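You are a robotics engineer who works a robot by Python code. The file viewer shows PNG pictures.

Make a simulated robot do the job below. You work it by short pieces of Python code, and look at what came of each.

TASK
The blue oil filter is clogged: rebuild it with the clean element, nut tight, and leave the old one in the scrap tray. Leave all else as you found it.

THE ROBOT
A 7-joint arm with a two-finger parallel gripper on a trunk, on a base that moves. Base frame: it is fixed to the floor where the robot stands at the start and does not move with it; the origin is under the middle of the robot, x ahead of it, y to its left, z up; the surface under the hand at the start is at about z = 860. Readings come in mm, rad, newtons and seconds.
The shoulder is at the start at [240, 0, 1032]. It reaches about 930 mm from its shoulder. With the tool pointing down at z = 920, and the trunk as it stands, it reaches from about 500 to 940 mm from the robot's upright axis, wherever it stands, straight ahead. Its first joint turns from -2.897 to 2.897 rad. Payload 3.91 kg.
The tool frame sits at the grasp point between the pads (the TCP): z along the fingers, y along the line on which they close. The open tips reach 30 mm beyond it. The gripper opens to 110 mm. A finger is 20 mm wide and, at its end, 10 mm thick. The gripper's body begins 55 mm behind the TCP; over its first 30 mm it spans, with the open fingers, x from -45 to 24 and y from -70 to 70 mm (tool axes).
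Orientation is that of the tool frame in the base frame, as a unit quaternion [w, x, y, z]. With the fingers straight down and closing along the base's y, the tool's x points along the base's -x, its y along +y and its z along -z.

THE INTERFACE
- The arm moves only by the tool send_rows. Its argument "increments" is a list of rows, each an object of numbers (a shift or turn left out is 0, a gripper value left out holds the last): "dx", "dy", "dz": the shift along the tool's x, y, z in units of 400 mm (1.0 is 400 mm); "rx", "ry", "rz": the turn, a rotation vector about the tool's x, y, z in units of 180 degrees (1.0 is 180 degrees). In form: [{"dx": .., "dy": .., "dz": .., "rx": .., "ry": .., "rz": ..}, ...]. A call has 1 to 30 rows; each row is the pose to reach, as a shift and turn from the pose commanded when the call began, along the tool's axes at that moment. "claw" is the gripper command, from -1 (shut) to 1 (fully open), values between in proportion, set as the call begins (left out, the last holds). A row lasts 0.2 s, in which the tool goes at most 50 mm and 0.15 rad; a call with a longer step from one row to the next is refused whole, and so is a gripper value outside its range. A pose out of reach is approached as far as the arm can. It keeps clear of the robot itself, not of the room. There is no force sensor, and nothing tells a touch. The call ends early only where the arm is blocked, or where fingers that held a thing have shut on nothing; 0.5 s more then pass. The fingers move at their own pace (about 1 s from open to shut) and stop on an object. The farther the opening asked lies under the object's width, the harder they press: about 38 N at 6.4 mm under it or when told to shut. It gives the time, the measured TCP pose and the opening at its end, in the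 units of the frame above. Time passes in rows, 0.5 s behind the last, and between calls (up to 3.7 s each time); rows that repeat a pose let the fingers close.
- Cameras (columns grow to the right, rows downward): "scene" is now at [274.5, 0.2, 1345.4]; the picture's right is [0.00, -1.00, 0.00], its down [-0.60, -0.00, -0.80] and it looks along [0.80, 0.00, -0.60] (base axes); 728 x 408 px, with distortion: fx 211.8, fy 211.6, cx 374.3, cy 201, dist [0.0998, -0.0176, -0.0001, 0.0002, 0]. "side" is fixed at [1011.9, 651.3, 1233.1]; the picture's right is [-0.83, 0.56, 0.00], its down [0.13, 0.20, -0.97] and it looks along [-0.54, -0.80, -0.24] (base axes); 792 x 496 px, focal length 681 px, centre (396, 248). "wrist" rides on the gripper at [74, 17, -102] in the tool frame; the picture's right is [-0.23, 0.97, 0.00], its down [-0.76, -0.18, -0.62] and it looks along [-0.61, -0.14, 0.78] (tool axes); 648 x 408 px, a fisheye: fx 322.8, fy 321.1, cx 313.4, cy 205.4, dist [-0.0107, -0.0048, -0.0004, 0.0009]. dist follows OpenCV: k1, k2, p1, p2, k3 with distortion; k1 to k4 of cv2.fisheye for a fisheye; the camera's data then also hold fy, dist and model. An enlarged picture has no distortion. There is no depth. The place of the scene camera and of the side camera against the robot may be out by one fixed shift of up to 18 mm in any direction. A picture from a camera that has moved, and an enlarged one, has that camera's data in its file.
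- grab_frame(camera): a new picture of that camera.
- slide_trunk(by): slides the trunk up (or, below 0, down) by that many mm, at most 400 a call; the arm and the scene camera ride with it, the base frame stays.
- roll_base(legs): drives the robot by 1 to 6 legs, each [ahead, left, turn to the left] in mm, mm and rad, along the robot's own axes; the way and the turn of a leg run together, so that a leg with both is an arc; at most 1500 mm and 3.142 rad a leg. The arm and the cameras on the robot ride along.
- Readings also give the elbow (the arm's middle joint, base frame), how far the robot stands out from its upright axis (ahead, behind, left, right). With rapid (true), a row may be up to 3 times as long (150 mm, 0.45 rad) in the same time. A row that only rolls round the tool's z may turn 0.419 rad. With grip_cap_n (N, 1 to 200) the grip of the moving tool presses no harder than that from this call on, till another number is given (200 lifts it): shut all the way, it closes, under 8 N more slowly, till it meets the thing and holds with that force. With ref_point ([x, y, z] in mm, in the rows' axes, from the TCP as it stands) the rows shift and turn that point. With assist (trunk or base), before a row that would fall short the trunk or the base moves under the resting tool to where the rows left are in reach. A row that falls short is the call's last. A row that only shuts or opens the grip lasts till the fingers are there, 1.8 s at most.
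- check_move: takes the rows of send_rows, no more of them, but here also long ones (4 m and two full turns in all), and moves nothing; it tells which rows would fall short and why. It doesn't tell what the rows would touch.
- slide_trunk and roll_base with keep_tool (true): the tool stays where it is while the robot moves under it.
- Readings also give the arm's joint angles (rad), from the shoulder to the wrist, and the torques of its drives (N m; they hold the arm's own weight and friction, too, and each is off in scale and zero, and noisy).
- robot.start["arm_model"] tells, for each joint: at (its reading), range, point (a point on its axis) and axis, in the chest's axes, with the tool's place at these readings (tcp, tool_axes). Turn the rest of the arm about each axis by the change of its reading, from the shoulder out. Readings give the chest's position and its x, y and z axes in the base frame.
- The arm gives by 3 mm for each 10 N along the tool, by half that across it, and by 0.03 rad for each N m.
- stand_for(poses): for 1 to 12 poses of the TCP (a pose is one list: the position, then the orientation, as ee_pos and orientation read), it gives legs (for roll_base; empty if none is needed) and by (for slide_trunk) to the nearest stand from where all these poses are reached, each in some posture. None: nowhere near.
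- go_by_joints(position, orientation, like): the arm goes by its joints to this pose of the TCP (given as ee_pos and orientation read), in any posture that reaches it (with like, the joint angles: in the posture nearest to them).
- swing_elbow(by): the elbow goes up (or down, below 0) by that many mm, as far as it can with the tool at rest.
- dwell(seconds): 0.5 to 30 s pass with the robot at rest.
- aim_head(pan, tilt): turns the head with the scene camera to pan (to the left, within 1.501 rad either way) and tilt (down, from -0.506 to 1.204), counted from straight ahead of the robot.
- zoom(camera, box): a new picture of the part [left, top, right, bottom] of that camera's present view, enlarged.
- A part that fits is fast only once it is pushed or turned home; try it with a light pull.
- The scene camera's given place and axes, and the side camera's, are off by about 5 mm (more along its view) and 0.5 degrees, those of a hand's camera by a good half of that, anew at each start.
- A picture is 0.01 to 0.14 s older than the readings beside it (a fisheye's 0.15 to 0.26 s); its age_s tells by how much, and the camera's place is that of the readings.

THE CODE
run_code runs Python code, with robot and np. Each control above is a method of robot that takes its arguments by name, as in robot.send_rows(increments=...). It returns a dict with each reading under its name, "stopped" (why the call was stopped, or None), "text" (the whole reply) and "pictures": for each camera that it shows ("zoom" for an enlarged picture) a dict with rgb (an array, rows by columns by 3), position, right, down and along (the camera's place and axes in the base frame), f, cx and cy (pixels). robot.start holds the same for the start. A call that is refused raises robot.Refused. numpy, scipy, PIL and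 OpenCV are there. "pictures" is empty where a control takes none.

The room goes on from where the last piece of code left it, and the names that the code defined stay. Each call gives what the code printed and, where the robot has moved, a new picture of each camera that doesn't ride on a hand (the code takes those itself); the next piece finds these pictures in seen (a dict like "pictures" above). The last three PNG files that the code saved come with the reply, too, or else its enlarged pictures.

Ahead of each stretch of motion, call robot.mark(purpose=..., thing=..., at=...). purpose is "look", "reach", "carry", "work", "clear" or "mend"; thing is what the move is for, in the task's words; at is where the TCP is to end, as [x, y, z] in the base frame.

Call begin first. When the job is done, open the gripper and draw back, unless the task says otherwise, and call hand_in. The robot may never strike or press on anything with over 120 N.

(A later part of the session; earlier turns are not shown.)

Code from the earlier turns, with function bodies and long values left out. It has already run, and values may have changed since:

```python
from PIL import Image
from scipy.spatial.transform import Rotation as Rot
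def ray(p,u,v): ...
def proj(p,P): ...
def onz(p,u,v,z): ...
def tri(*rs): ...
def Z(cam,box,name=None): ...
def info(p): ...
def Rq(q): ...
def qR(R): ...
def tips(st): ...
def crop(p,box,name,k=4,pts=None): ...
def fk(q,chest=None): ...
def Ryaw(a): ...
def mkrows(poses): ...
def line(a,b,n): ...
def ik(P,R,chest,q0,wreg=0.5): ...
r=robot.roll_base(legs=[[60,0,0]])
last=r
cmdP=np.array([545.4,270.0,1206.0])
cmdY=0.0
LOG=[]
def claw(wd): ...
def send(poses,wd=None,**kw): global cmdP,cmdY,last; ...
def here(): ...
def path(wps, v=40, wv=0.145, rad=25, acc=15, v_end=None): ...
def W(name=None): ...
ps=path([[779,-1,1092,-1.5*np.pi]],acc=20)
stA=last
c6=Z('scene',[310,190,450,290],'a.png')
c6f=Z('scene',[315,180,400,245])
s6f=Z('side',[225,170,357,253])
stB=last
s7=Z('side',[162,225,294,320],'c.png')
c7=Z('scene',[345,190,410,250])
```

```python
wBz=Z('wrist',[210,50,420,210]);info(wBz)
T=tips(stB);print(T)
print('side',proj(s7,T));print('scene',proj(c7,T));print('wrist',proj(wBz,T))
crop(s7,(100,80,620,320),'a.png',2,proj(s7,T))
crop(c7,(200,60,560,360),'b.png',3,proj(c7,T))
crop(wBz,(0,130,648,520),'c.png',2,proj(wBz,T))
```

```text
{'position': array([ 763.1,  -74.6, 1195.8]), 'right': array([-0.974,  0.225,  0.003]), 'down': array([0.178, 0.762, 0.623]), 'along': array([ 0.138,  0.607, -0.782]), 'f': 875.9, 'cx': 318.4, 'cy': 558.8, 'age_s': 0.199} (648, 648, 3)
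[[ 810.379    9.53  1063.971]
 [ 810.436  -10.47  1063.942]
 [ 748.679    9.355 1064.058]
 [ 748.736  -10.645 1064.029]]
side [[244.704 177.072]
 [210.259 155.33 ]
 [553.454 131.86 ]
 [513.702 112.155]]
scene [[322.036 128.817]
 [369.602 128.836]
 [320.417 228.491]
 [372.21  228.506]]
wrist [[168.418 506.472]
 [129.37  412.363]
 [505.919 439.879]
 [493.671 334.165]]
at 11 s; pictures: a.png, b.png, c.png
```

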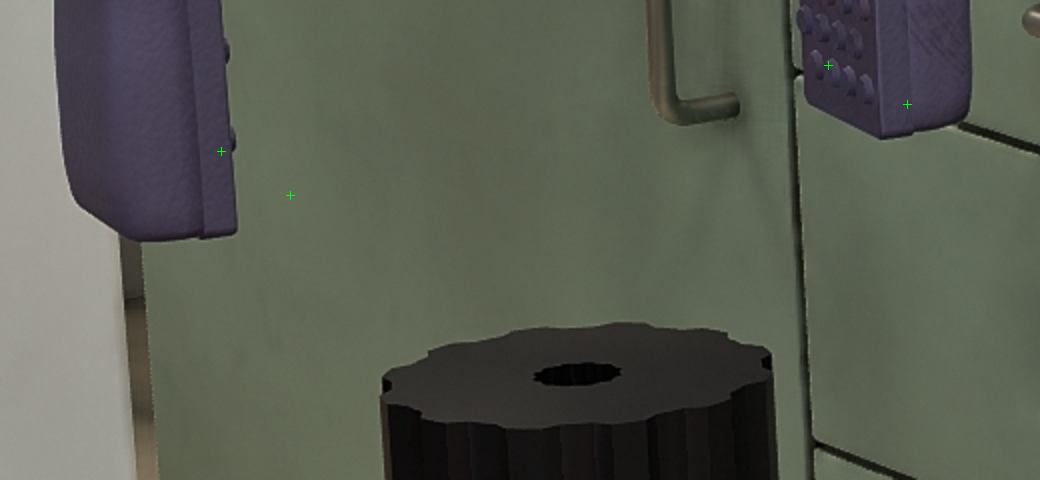

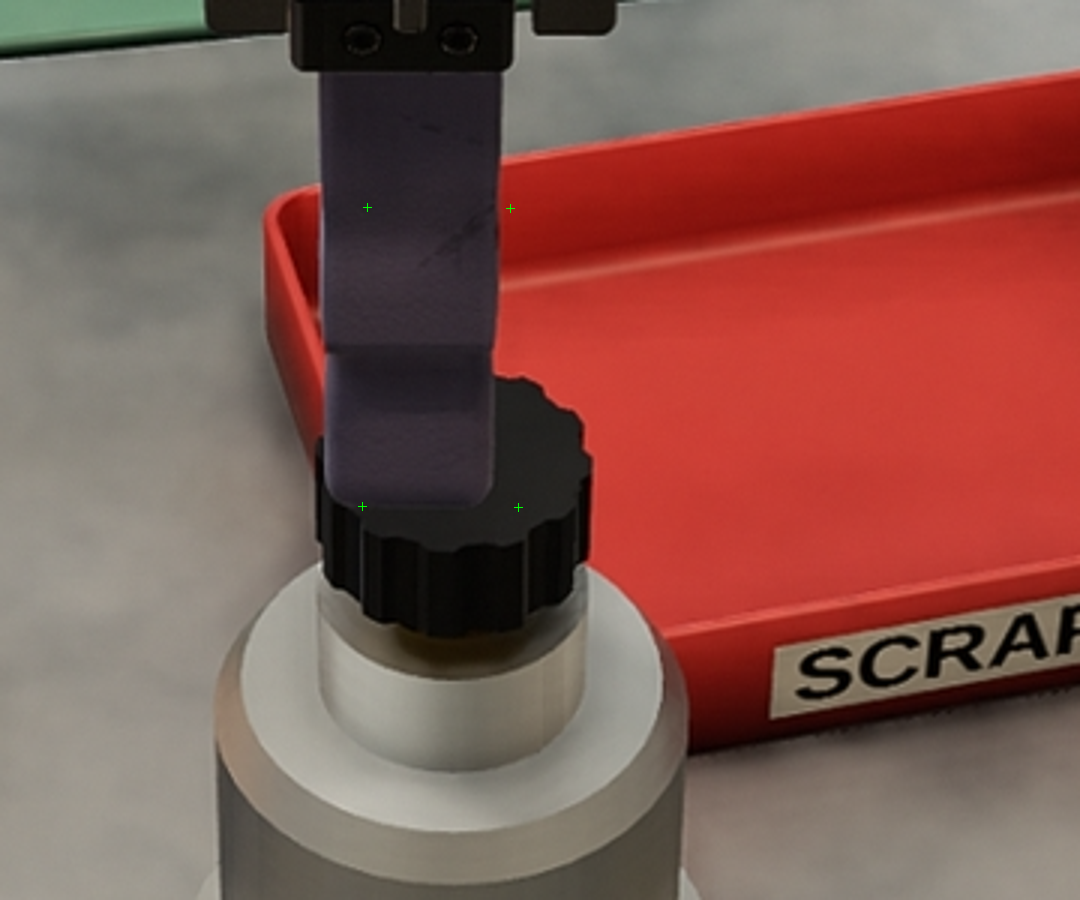

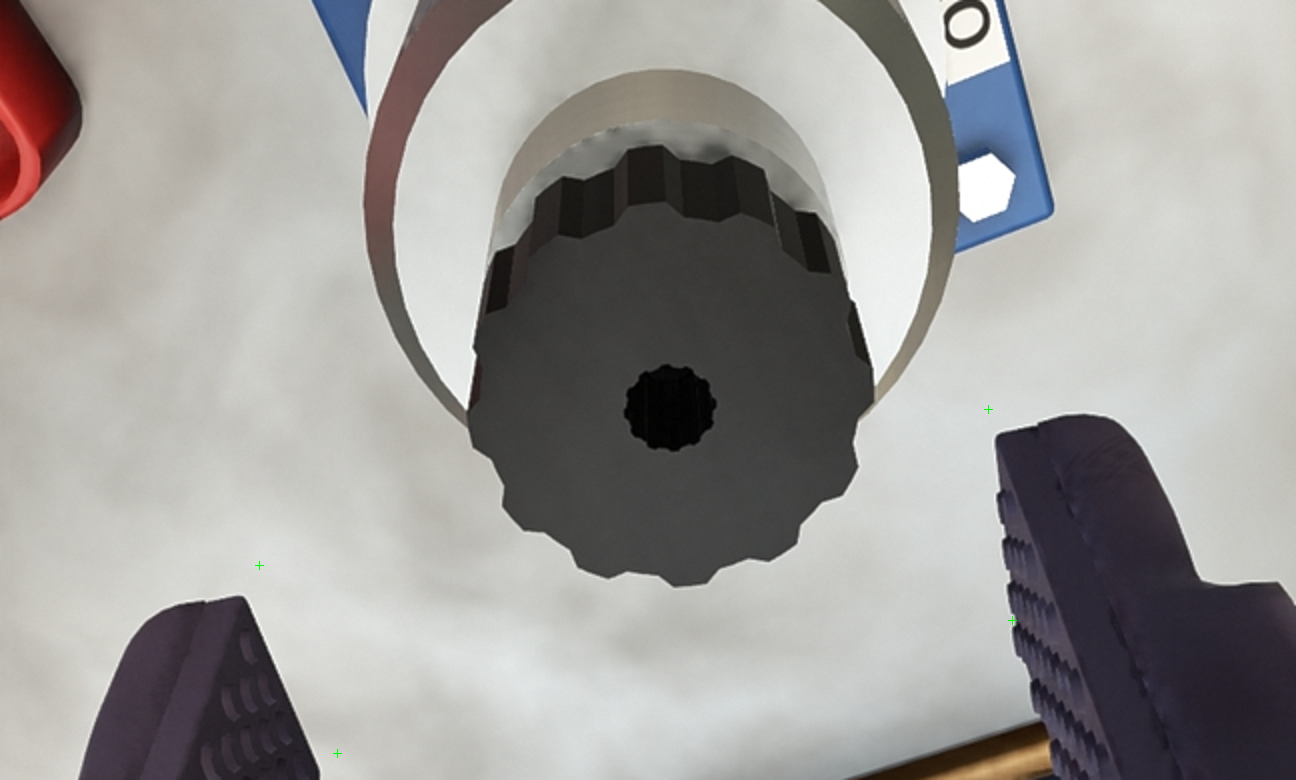

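```python
def tips(st,e=1.2):
    R=Rq(st['orientation']);P=np.array(st['ee_pos']);g=st['gripper_width']/2+e
    return np.array([P+R@np.array([x,y,30]) for y in(-g,g) for x in(-10,10)])
def shift_for(p,uv,P):
    o,d=ray(p,*uv);v=P-o;return v-d*(v@d)
T=tips(stB)
shS=(shift_for(s7,(218,197),T[0])+shift_for(s7,(541,149),T[2]))/2
shW=(shift_for(wBz,(122.2,428.2),T[1])+shift_for(wBz,(498.2,347.7),T[3]))/2
print(shS,shW)
def rs(p,u,v,sh): o,d=ray(p,u,v);return o+sh,d
a=rs(s7,388.5,267,shS);b=rs(wBz,335,333.7,shW)
print(tri(a,b))
o,d=a;print(o+d*(-6.7-o[1])/d[1]);o,d=b;print(o+d*(-6.7-o[1])/d[1])
print('uncorrected wrist',tri(a,ray(wBz,335,333.7)))
# lobes
lob=[(645,203),(752,221),(820,271),(865,375),(852,480),(785,552),(690,585),(592,573),(513,517),(470,430),(495,312),(565,236)]
c=onz(wBz,335,333.7,1044)
for u,v in lob:
    p=onz(wBz,u/2,v/2+130,1044)-c;print(round(np.degrees(np.arctan2(p[1],p[0])),1),round(np.linalg.norm(p),1),end=' | ')
T=tips(stA)
crop(s6f,(250,250,600,496),'a.png',2,proj(s6f,T))
crop(c6f,(100,100,600,400),'b.png',2,proj(c6f,T))
print(proj(s6f,T),proj(c6f,T))
```

```text
[-3.814  0.491  3.206] [-0.729 -2.015 -1.09 ]
(array([ 774.012,   -8.144, 1039.955]), [0.5, 0.5])
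[ 773.991   -6.7   1040.37 ]
[ 774.773   -6.7   1036.288]
uncorrected wrist (array([ 774.784,   -5.941, 1040.61 ]), [0.5, 0.5])
-95.8 18.7 | -124.9 18.3 | -148.7 18.1 | 177.0 18.0 | 144.1 18.8 | 114.3 18.8 | 83.7 18.7 | 53.6 18.8 | 23.7 18.6 | -6.2 18.6 | -42.9 18.0 | -72.5 18.2 | [[503.212 431.573]
 [373.525 434.579]
 [516.208 346.879]
 [398.144 349.408]] [[233.378 256.978]
 [263.189 228.451]
 [369.292 312.335]
 [396.857 280.951]]
at 11 s; pictures: a.png, b.png
```

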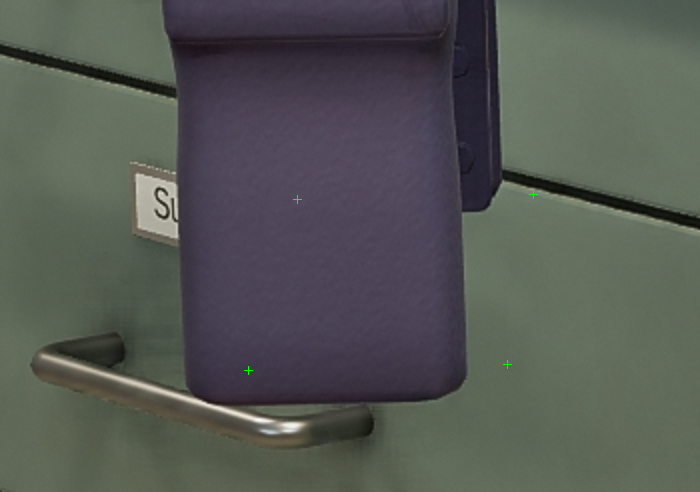

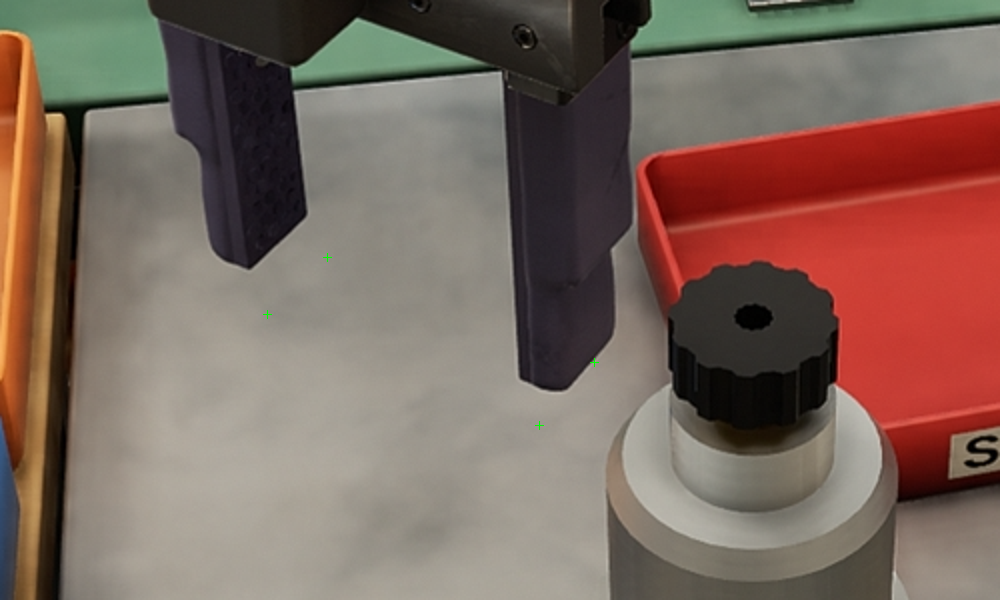

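```python
AX=np.array([773.6,-7.6]);Y0=-5.082
robot.mark(purpose='reach',thing='nut',at=[AX[0],AX[1],1048])
send(path([[AX[0],AX[1],1072,Y0],[AX[0],AX[1],1048,Y0]],rad=10))
stC=last
wCz=Z('wrist',[210,70,420,270],'a.png');info(wCz)
s8=Z('side',[162,250,294,333],'b.png');info(s8)
c8=Z('scene',[345,190,410,250],'c.png')
```

```text
t 12.3 stop None cmd [ 773.6   -7.6 1048. ] -5.082 pos [774.4, -7.7, 1049.5] rot err [-0.001  0.002 -0.   ] w 61.7
   q [0.983, 1.916, -1.508, 1.85, -1.22, 1.534, 2.815] tau [0.57, 15.69, 7.34, -2.97, -0.09, -0.09, -0.12] elbow [516.7, -262.5, 1255.2] chest [200.8, -1.4, 1130.0]
{'position': array([ 730.7,  -69.6, 1150. ]), 'right': array([-0.825,  0.565,  0.002]), 'down': array([0.443, 0.646, 0.622]), 'along': array([ 0.35 ,  0.514, -0.783]), 'f': 896.4, 'cx': 318.6, 'cy': 439.0, 'age_s': 0.197} (648, 648, 3)
{'position': array([1011.9,  651.3, 1233.1]), 'right': array([-0.828,  0.56 ,  0.   ]), 'down': array([ 0.134,  0.197, -0.971]), 'along': array([-0.544, -0.804, -0.238]), 'f': 4071.8, 'cx': 1400.0, 'cy': -12.0, 'age_s': 0.097} (496, 792, 3)
at 12 s; pictures: scene, side, a.png, b.png, c.png
```

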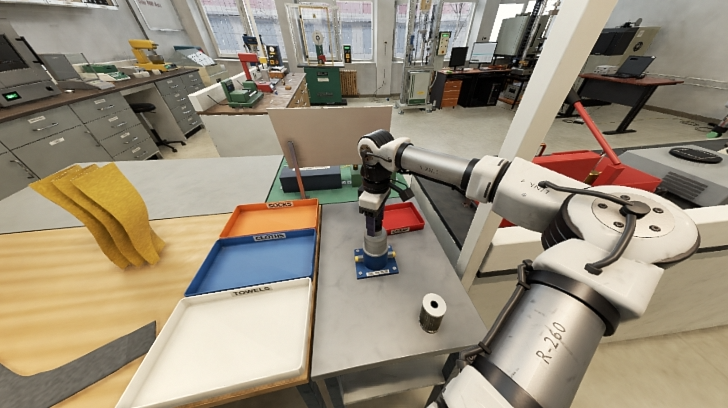

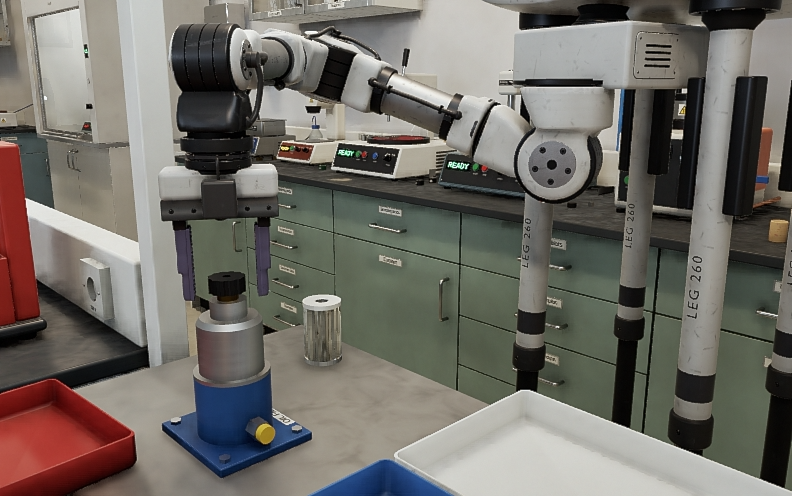

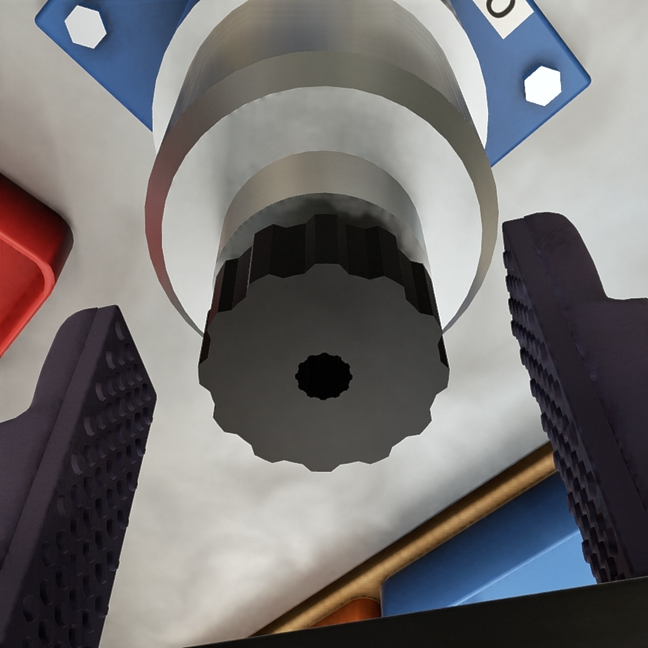

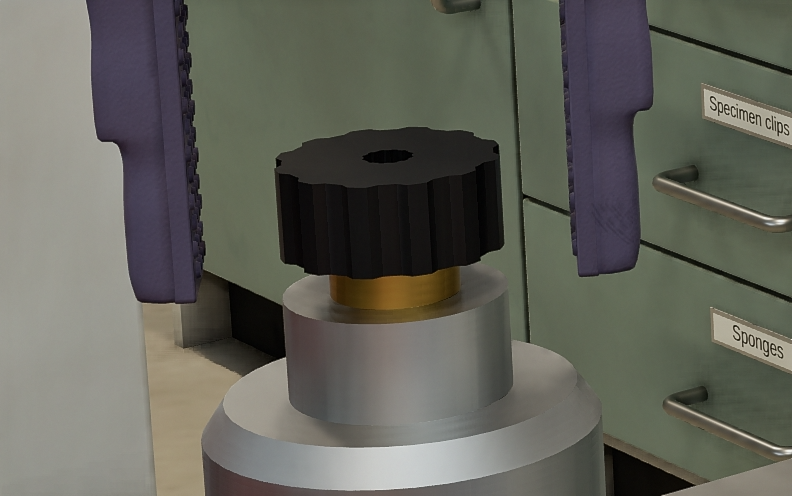

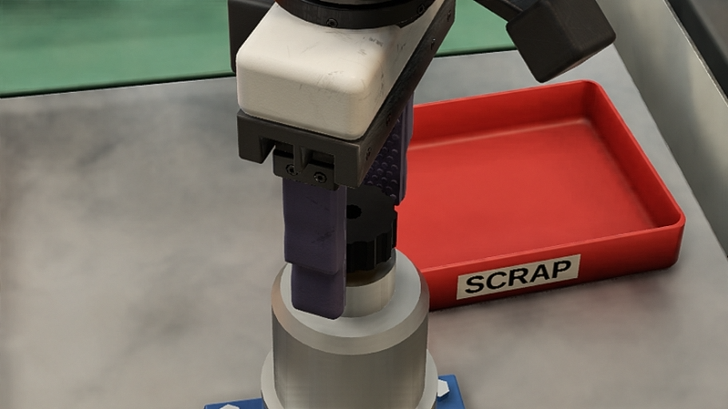

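```python
T=tips(stC)
shS=(shift_for(s8,(196,302),T[0])+shift_for(s8,(579,276),T[2]))/2
shW=(shift_for(wCz,(117,305),T[1])+shift_for(wCz,(503,222),T[3])+shift_for(wCz,(157,397),T[0]))/3
print(shS,shW,shift_for(wCz,(117,305),T[1]),shift_for(wCz,(503,222),T[3]),shift_for(wCz,(157,397),T[0]))
P,e=tri(rs(s8,387.5,156,shS),rs(wCz,323.5,376,shW));print(P,e,P-stC['ee_pos'])
P,e=tri(rs(s8,387.5,156,shS),ray(wCz,323.5,376));print(P,e,P-stC['ee_pos'])
print(proj(c8,T))
crop(c8,(250,150,450,350),'a.png',4,proj(c8,T))
```

```text
[-3.964  0.291  3.34 ] [ 0.302 -1.758 -0.581] [ 0.307 -2.089 -0.527] [ 0.021 -1.642 -0.832] [ 0.577 -1.542 -0.385]
[ 772.873   -8.954 1039.861] [0.2, 0.2] [-1.527 -1.254 -9.639]
[ 773.046   -7.221 1040.272] [0.7, 0.7] [-1.354  0.479 -9.228]
[[367.357 212.082]
 [410.602 223.279]
 [311.832 311.153]
 [358.106 324.282]]
at 12 s; pictures: a.png
```

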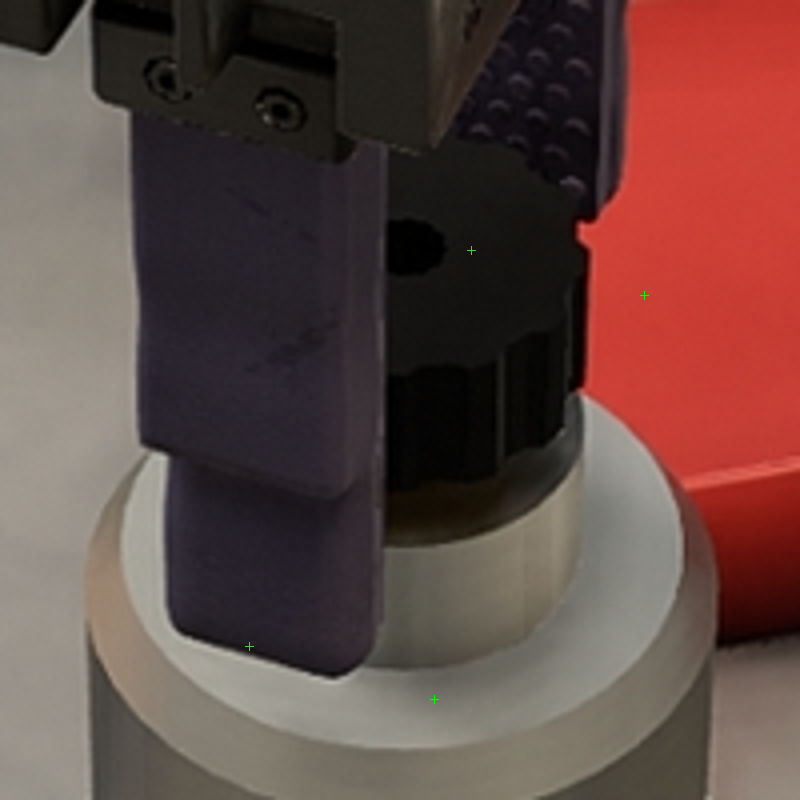

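```python
AX=np.array([772.4,-8.2])
robot.mark(purpose='work',thing='nut',at=[AX[0],AX[1],1049])
send([[AX[0],AX[1],1048,Y0]]*4,wd=0)
NB=[162,250,294,333];WB=[210,70,420,270]
g0=Z('side',NB,'a.png');wg0=Z('wrist',WB)
def roll(y1,z1,wv=0.36,acc=0.12,xy=None):
    a=here();b=np.array([*(a[:2] if xy is None else xy),z1,y1]);n=1
    while True:
        sp=np.array([min(wv,acc*(i+1),acc*(n-i)) for i in range(n)])
        if sp.sum()>=abs(y1-a[3]):break
        n+=1
    return [a+(b-a)*t for t in np.cumsum(sp)/sp.sum()]
send(roll(Y0+np.radians(120),1049,wv=0.3,acc=0.08))
g1=Z('side',NB,'b.png');wg1=Z('wrist',WB)
Image.fromarray(np.hstack([wg0['rgb'],wg1['rgb']])).save('c.png')
```

```text
t 14.0 stop None cmd [ 772.4   -8.2 1048. ] -5.082 pos [773.2, -7.8, 1048.1] rot err [-0.001  0.002 -0.   ] w 37.1
   q [0.986, 1.916, -1.506, 1.854, -1.22, 1.534, 2.815] tau [0.01, 16.45, 7.48, -2.4, -0.07, 0.0, -0.1] elbow [516.7, -262.5, 1255.2] chest [200.7, -1.4, 1130.0]
t 16.5 stop None cmd [ 772.4   -8.2 1049. ] -2.988 pos [774.3, -6.6, 1048.3] rot err [0.    0.    0.002] w 37.1
   q [0.958, 1.735, -1.372, 1.852, -1.358, 1.714, 0.766] tau [1.03, 16.23, 7.57, -0.67, 0.16, 0.79, -0.14] elbow [533.6, -269.5, 1194.6] chest [200.9, -1.2, 1129.5]
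at 16 s; pictures: scene, side, a.png, b.png, c.png
```

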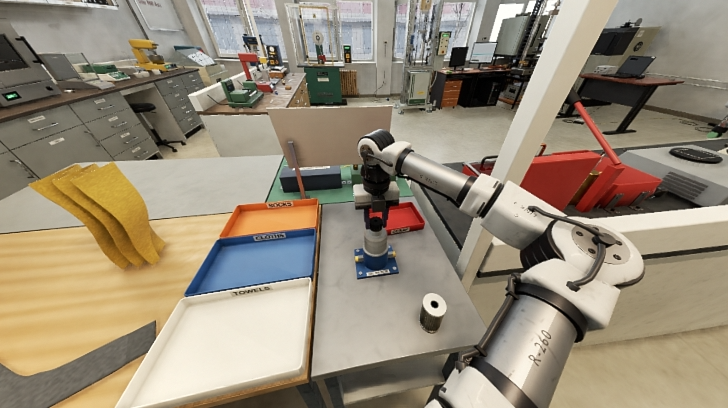

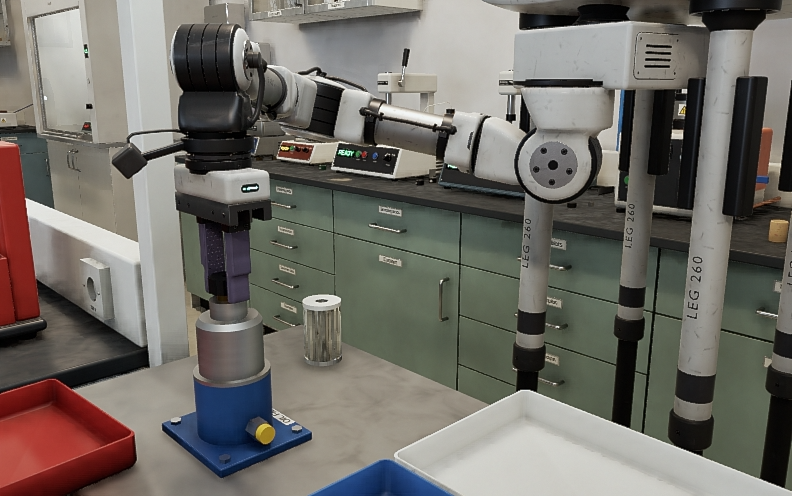

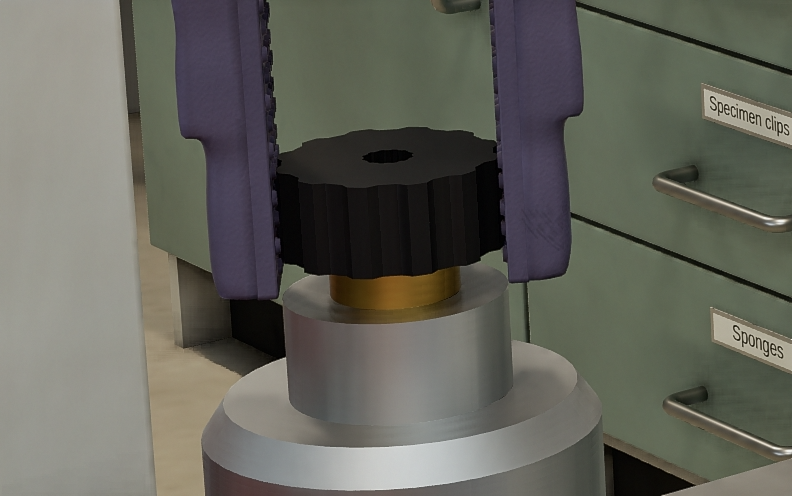

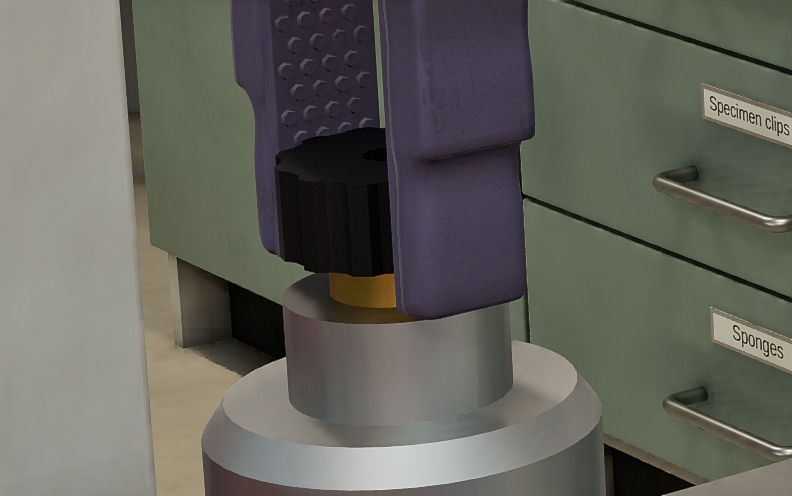

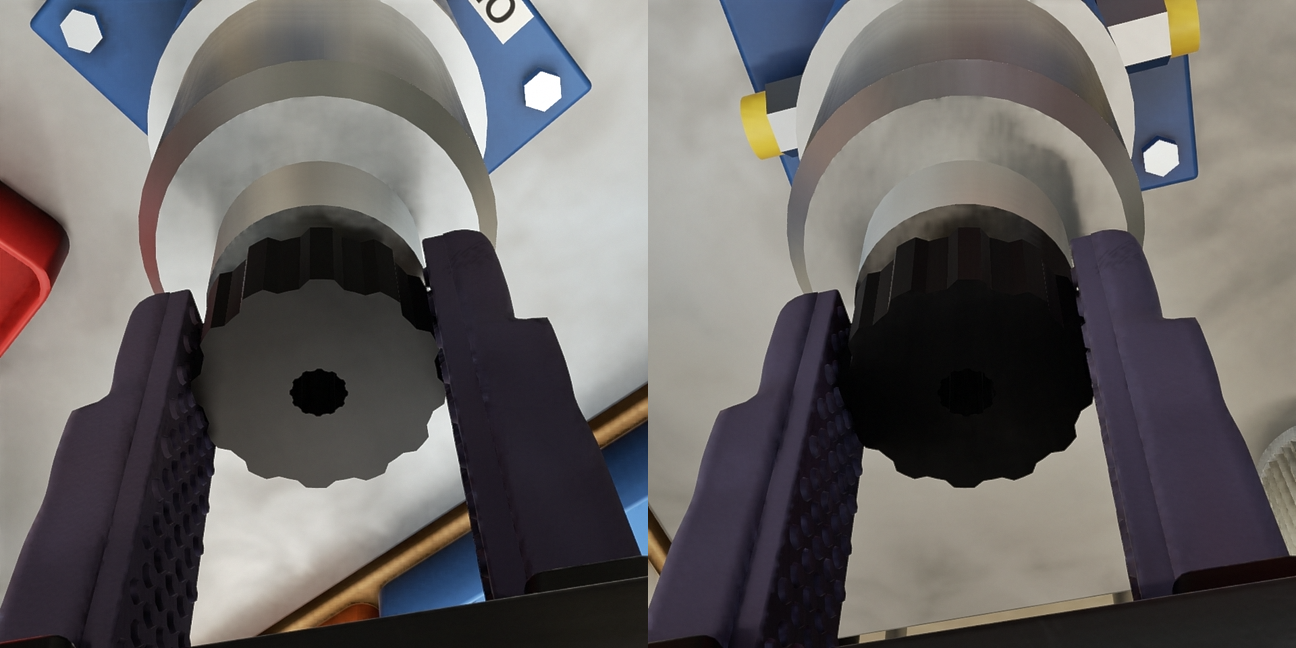

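```python
def edge_v(p,u,v0,v1):
    col=p['rgb'][v0:v1,u-2:u+3].astype(float).mean((1,2));g=np.abs(np.diff(col));i=g.argmax();a=max(i-2,0);b=i+3
    return v0+(g[a:b]*np.arange(a,min(b,len(g)))).sum()/g[a:b].sum()+.5
for u in (290,310,320,345,365):
    print(u,[round(edge_v(p,u,115,160),1) for p in (s8,g0,g1)],[round(edge_v(p,u,255,285),1) for p in (s8,g0,g1)])
im=np.hstack([p['rgb'][110:340,260:420] for p in (g0,g1)]);im=(255*(im/255.)**.6).astype(np.uint8)
Image.fromarray(im).resize((1280,920),Image.BICUBIC).save('a.png')
```

```text
290 [np.float64(150.6), np.float64(150.6), np.float64(148.3)] [np.float64(264.2), np.float64(264.2), np.float64(261.6)]
310 [np.float64(139.8), np.float64(139.8), np.float64(137.6)] [np.float64(273.7), np.float64(273.7), np.float64(271.5)]
320 [np.float64(137.7), np.float64(137.7), np.float64(135.6)] [np.float64(275.2), np.float64(275.2), np.float64(272.7)]
345 [np.float64(133.7), np.float64(133.6), np.float64(122.1)] [np.float64(275.7), np.float64(275.6), np.float64(273.5)]
365 [np.float64(129.2), np.float64(129.3), np.float64(117.9)] [np.float64(278.7), np.float64(278.7), np.float64(276.6)]
at 16 s; pictures: a.png
```

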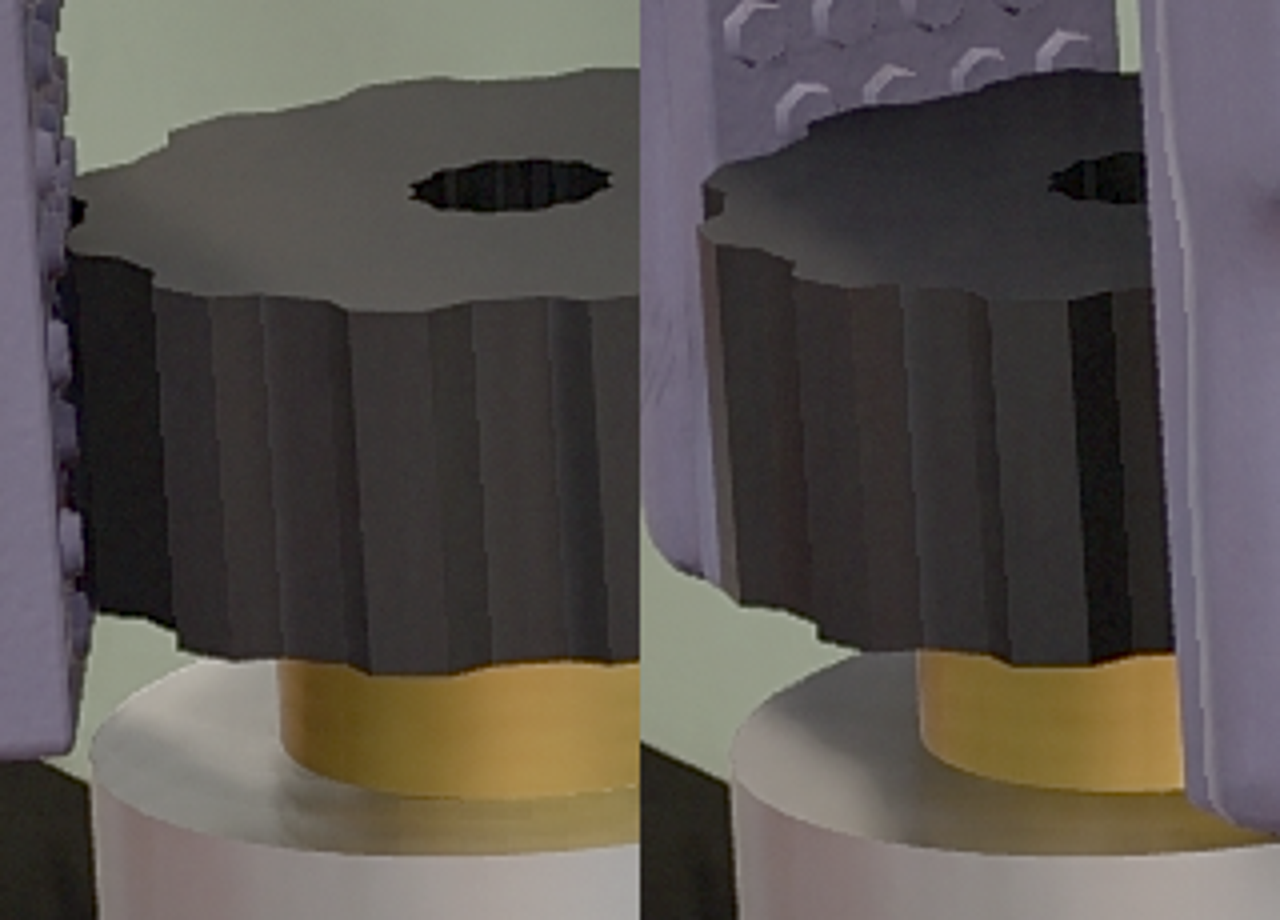

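```python
AX=np.array([772.8,-7.9]);Y1=Y0+np.radians(330)
ps=roll(Y1,1050.8,xy=AX,wv=0.4,acc=0.14)
c=robot.check_move(increments=mkrows(ps));print(c['text'])
assert not c['would fall short']
robot.mark(purpose='work',thing='nut',at=[AX[0],AX[1],1050.8])
send(ps)
g2=Z('side',NB,'a.png');wg2=Z('wrist',WB,'b.png')
print(proj(g2,[[777,-7,1020],[777,-7,1021]]))
def rise(p): return [round(float(edge_v(g0,u,255,285)-edge_v(p,u,235,285))/5.62,2) for u in (310,320,345,365,385,410,430)]
print(rise(g2))
```

```text
every row is in reach
Traceback (most recent call last):
  File "code17", line 5, in <module>
    assert not c['would fall short']
               ~^^^^^^^^^^^^^^^^^^^^
KeyError: 'would fall short'
at 16 s; pictures: scene, side
```

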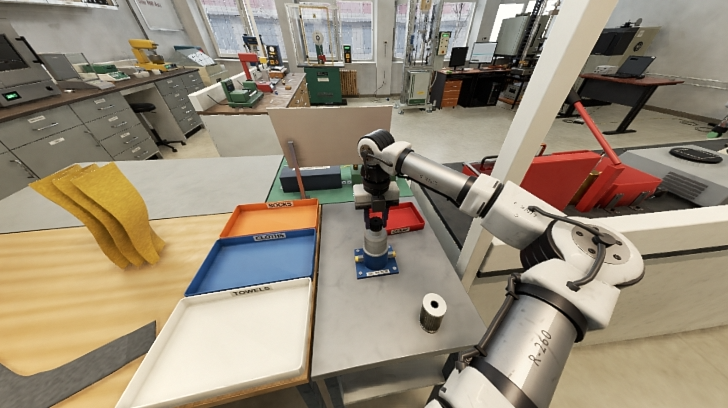

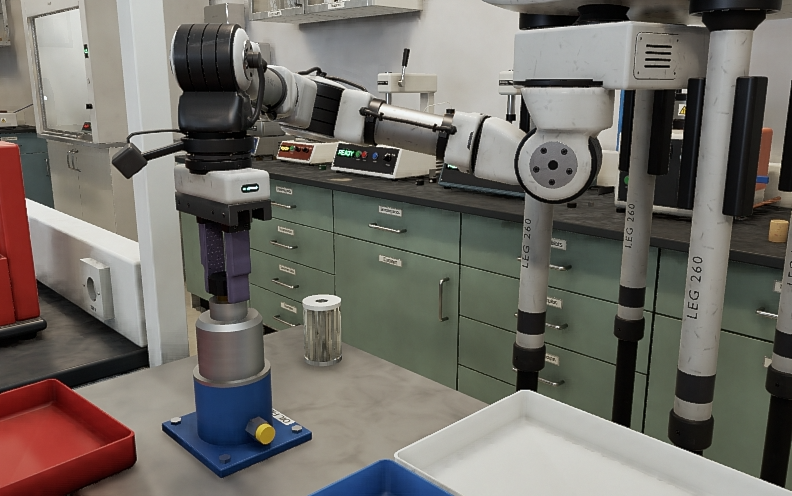

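```python
def ok(ps):
    c=robot.check_move(increments=mkrows(ps))
    assert not c.get('would fall short'),c['text']
    return ps
robot.mark(purpose='work',thing='nut',at=[AX[0],AX[1],1050.8])
send(ps)
g2=Z('side',NB,'a.png');wg2=Z('wrist',WB,'b.png')
print(proj(g2,[[777,-7,1020],[777,-7,1021]]))
def rise(p): return [round(float(edge_v(g0,u,255,285)-edge_v(p,u,235,285))/5.62,2) for u in (310,320,345,365,385,410,430)]
print(rise(g2))
```

```text
t 19.2 stop None cmd [ 772.8   -7.9 1050.8] 0.678 pos [773.1, -7.1, 1048.7] rot err [0.    0.    0.003] w 37.1
   q [0.949, 1.688, -1.335, 1.854, -1.388, 1.761, -2.887] tau [0.05, 18.29, 9.97, -1.8, -0.27, -0.04, -0.09] elbow [534.3, -271.2, 1181.3] chest [201.0, -1.4, 1129.7]
[[398.357 250.497]
 [398.02  245.   ]]
[1.15, 1.16, 1.06, 1.07, 1.19, 1.14, 1.11]
at 19 s; pictures: scene, side, a.png, b.png
```

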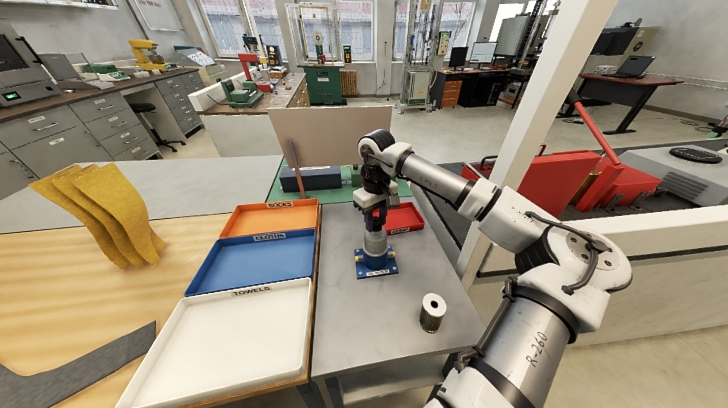

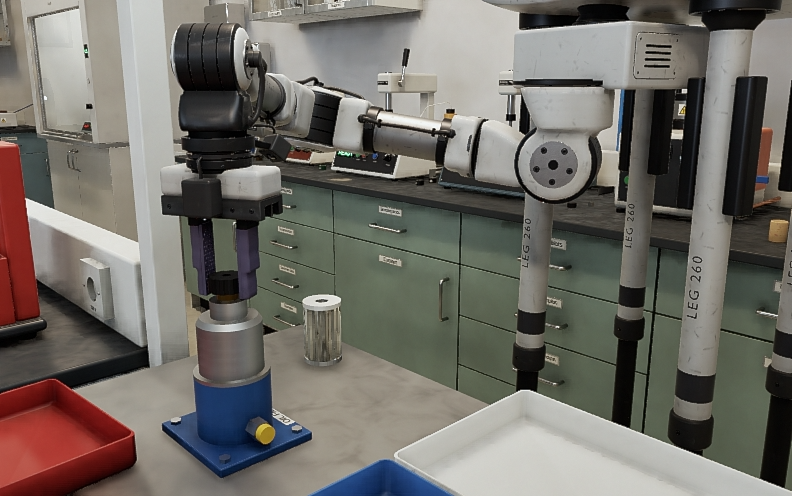

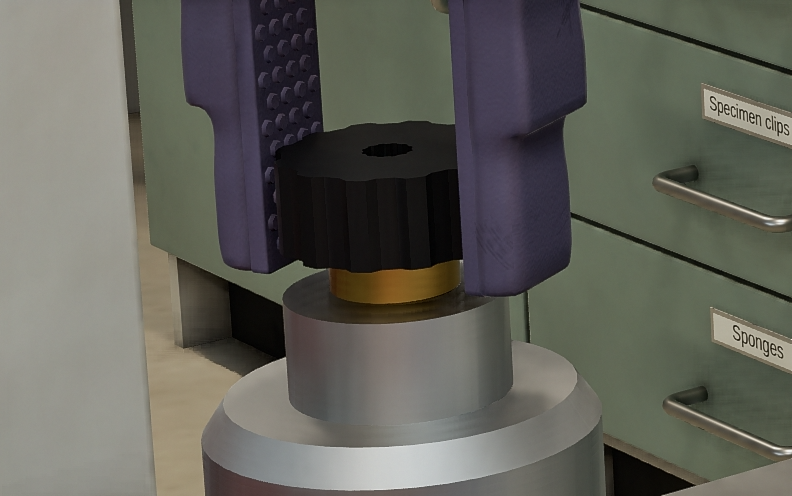

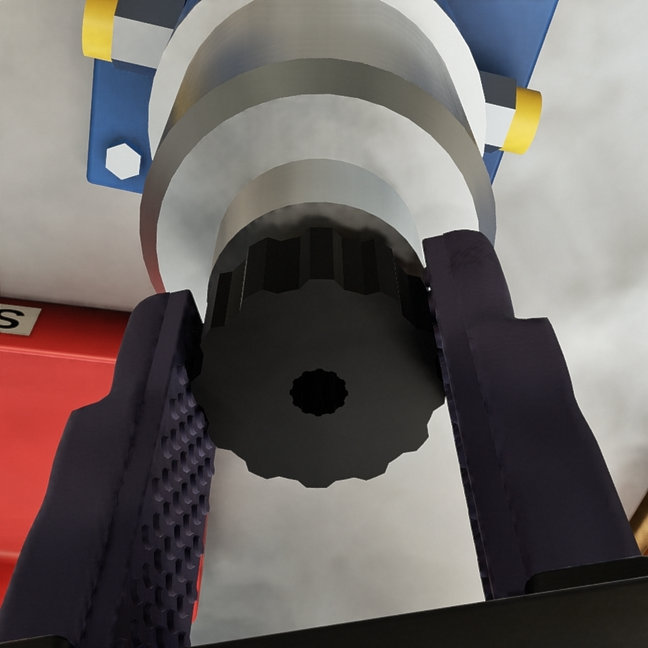

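```python
PITCH=1.25;STK=PITCH*330/360;nst=1
def stroke():
    global nst
    z=1048+STK*nst
    robot.mark(purpose='work',thing='nut',at=[AX[0],AX[1],z+STK+2])
    send([here()]+roll(Y0,z,wv=0.41,acc=0.14),wd=50)
    send([here()],wd=0)
    send(ok(roll(Y1,z+STK+2,wv=0.4,acc=0.14)))
    nst+=1
    g=Z('side',NB,'a.png');wg=Z('wrist',WB,'b.png');print('expected',round(STK*nst,2),rise(g))
    return g,wg
g3,wg3=stroke()
```

```text
t 23.4 stop None cmd [ 772.8   -7.9 1049.1] -5.082 pos [772.8, -6.5, 1050.3] rot err [-0.002 -0.004 -0.   ] w 49.5
   q [0.986, 1.976, -1.546, 1.857, -1.182, 1.482, 2.798] tau [-0.12, 15.74, 7.34, -3.24, 0.0, 0.06, -0.12] elbow [513.8, -255.3, 1273.5] chest [200.7, 0.1, 1130.5]
t 24.6 stop None cmd [ 772.8   -7.9 1049.1] -5.082 pos [772.9, -6.5, 1050.2] rot err [-0.004 -0.005 -0.   ] w 36.8
   q [0.986, 1.974, -1.546, 1.855, -1.182, 1.482, 2.796] tau [0.31, 15.9, 7.52, -2.85, -0.11, -0.12, -0.08] elbow [513.8, -255.3, 1273.5] chest [200.8, 0.1, 1130.4]
t 28.4 stop None cmd [ 772.8   -7.9 1052.3] 0.678 pos [774.0, -6.6, 1051.0] rot err [-0.003 -0.003  0.003] w 36.8
   q [0.956, 1.726, -1.36, 1.855, -1.365, 1.726, -2.89] tau [0.08, 17.15, 8.76, -0.68, 0.42, 0.56, -0.08] elbow [532.4, -269.9, 1192.3] chest [200.4, 0.9, 1129.5]
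expected 2.29 [2.31, 2.41, 2.26, 2.36, 2.37, 2.29, 2.36]
at 28 s; pictures: scene, side, a.png, b.png
```

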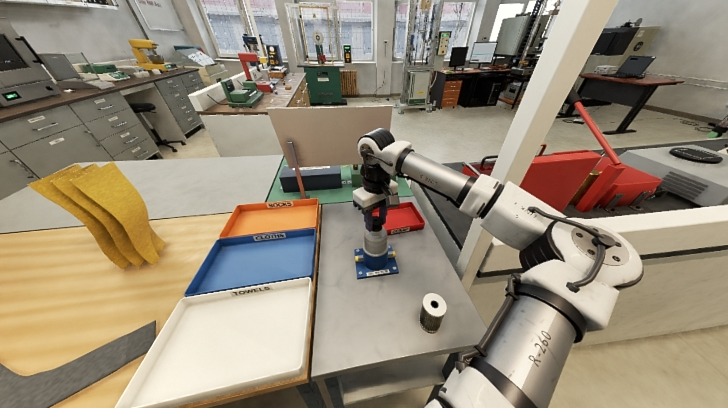

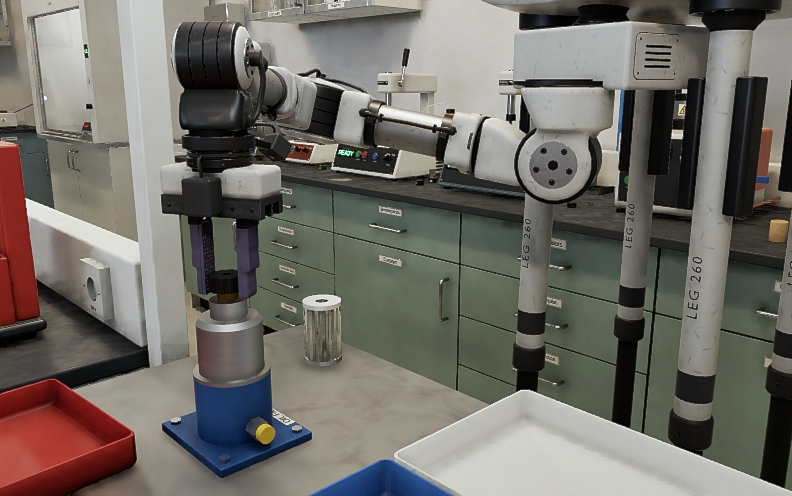

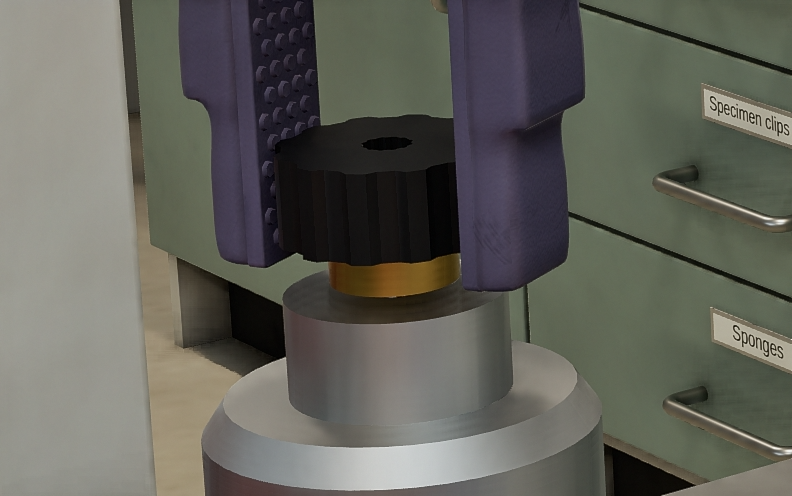

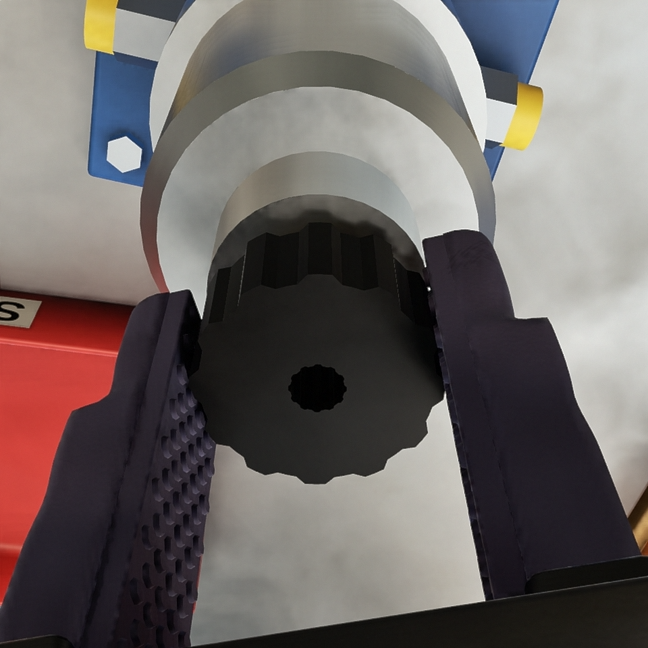

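```python
g4,wg4=stroke();print(last['robot x, y, heading'],last['chest axes'])
```

```text
t 32.4 stop None cmd [ 772.8   -7.9 1050.3] -5.082 pos [773.1, -7.2, 1050.9] rot err [-0.001 -0.003 -0.006] w 49.5
   q [0.99, 1.96, -1.529, 1.857, -1.189, 1.501, 2.808] tau [0.68, 15.88, 7.47, -3.12, 0.02, 0.03, -0.14] elbow [510.6, -257.4, 1264.8] chest [199.9, 0.9, 1129.3]
t 33.4 stop None cmd [ 772.8   -7.9 1050.3] -5.082 pos [772.9, -6.9, 1050.9] rot err [-0.003 -0.007  0.004] w 36.8
   q [0.99, 1.96, -1.527, 1.855, -1.19, 1.501, 2.8] tau [-0.16, 15.93, 7.38, -1.99, 0.33, 0.15, -0.12] elbow [513.7, -259.6, 1270.2] chest [200.1, 0.9, 1129.2]
t 37.2 stop None cmd [ 772.8   -7.9 1053.4] 0.678 pos [772.8, -6.8, 1052.2] rot err [-0.006 -0.    -0.001] w 36.8
   q [0.953, 1.707, -1.346, 1.854, -1.377, 1.749, -2.885] tau [0.45, 18.12, 9.84, -1.93, -0.28, 0.08, -0.11] elbow [533.2, -269.9, 1189.5] chest [199.7, 0.1, 1132.1]
expected 3.44 [3.46, 3.52, 3.39, 3.44, 3.5, 3.44, 3.48]
[58.5, -0.2, -0.0] [[1.0, -0.0001, -0.0004], [0.0001, 1.0, -0.0001], [0.0004, 0.0001, 1.0]]
at 37 s; pictures: scene, side, a.png, b.png
```

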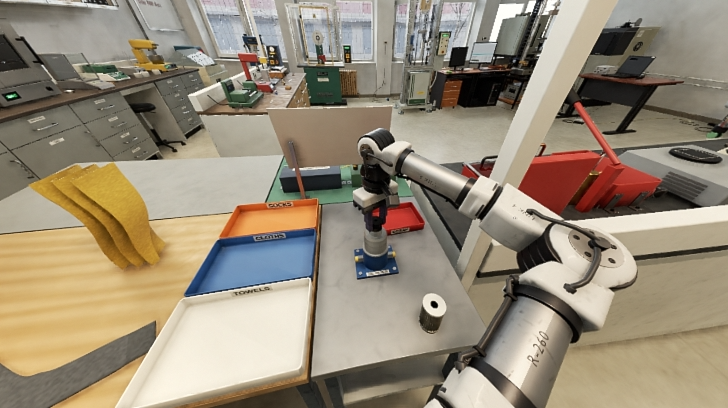

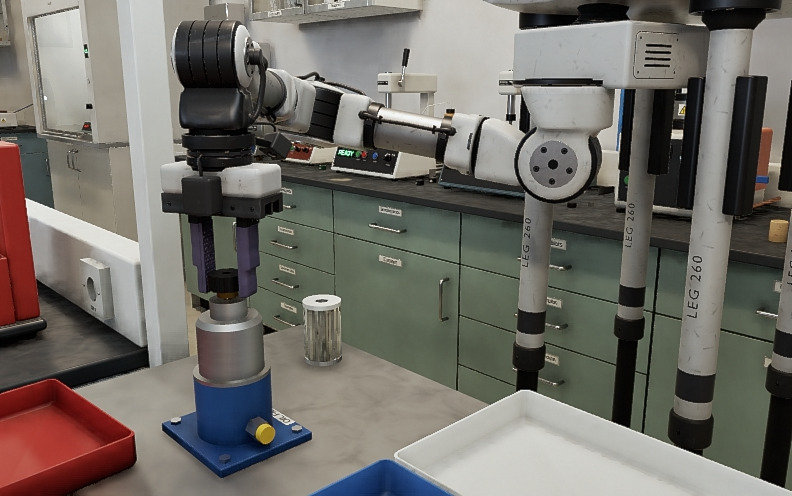

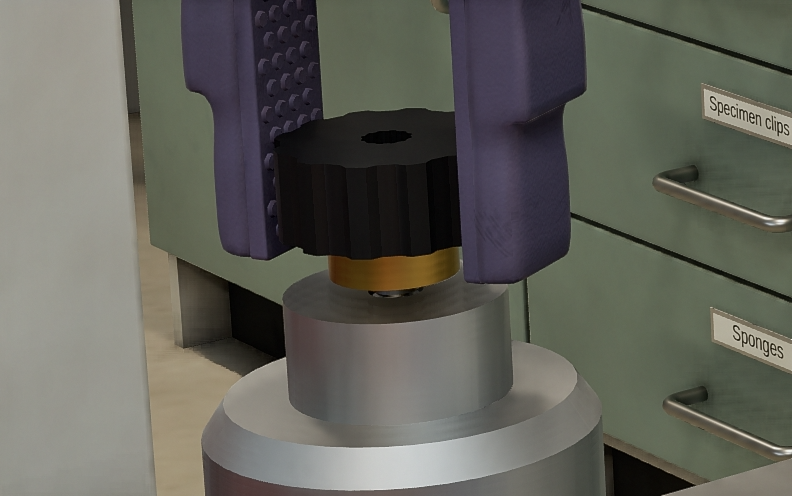

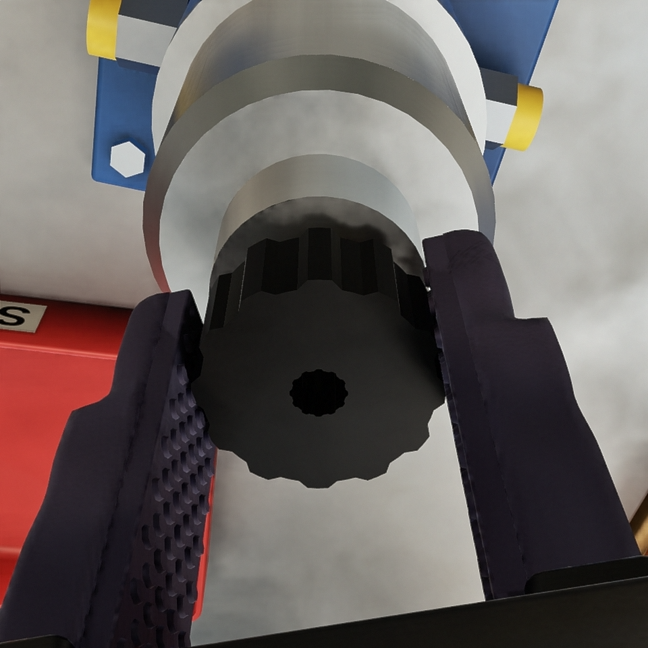

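```python
g5,wg5=stroke()
```

```text
t 41.4 stop None cmd [ 772.8   -7.9 1051.4] -5.082 pos [773.1, -6.5, 1051.9] rot err [-0.002 -0.004 -0.   ] w 50.5
   q [0.988, 1.948, -1.52, 1.854, -1.199, 1.511, 2.806] tau [0.63, 15.88, 7.55, -3.17, 0.04, 0.04, -0.11] elbow [512.9, -260.1, 1263.8] chest [199.4, 0.1, 1131.8]
t 42.6 stop None cmd [ 772.8   -7.9 1051.4] -5.082 pos [773.2, -6.8, 1052.0] rot err [-0.002 -0.004 -0.   ] w 36.7
   q [0.988, 1.946, -1.52, 1.854, -1.199, 1.511, 2.805] tau [0.1, 15.98, 7.53, -2.8, -0.03, -0.04, -0.08] elbow [512.9, -260.1, 1263.8] chest [199.4, 0.1, 1131.8]
t 46.4 stop None cmd [ 772.8   -7.9 1054.6] 0.678 pos [774.3, -8.0, 1053.5] rot err [ 0.     0.    -0.003] w 36.7
   q [0.951, 1.702, -1.337, 1.852, -1.379, 1.756, -2.883] tau [0.2, 18.36, 10.12, -1.86, -0.37, -0.09, -0.1] elbow [534.6, -271.1, 1186.0] chest [200.9, -0.3, 1129.4]
expected 4.58 [4.53, 4.63, -0.87, 4.63, -1.26, 4.65, 4.63]
at 46 s; pictures: scene, side, a.png, b.png
```

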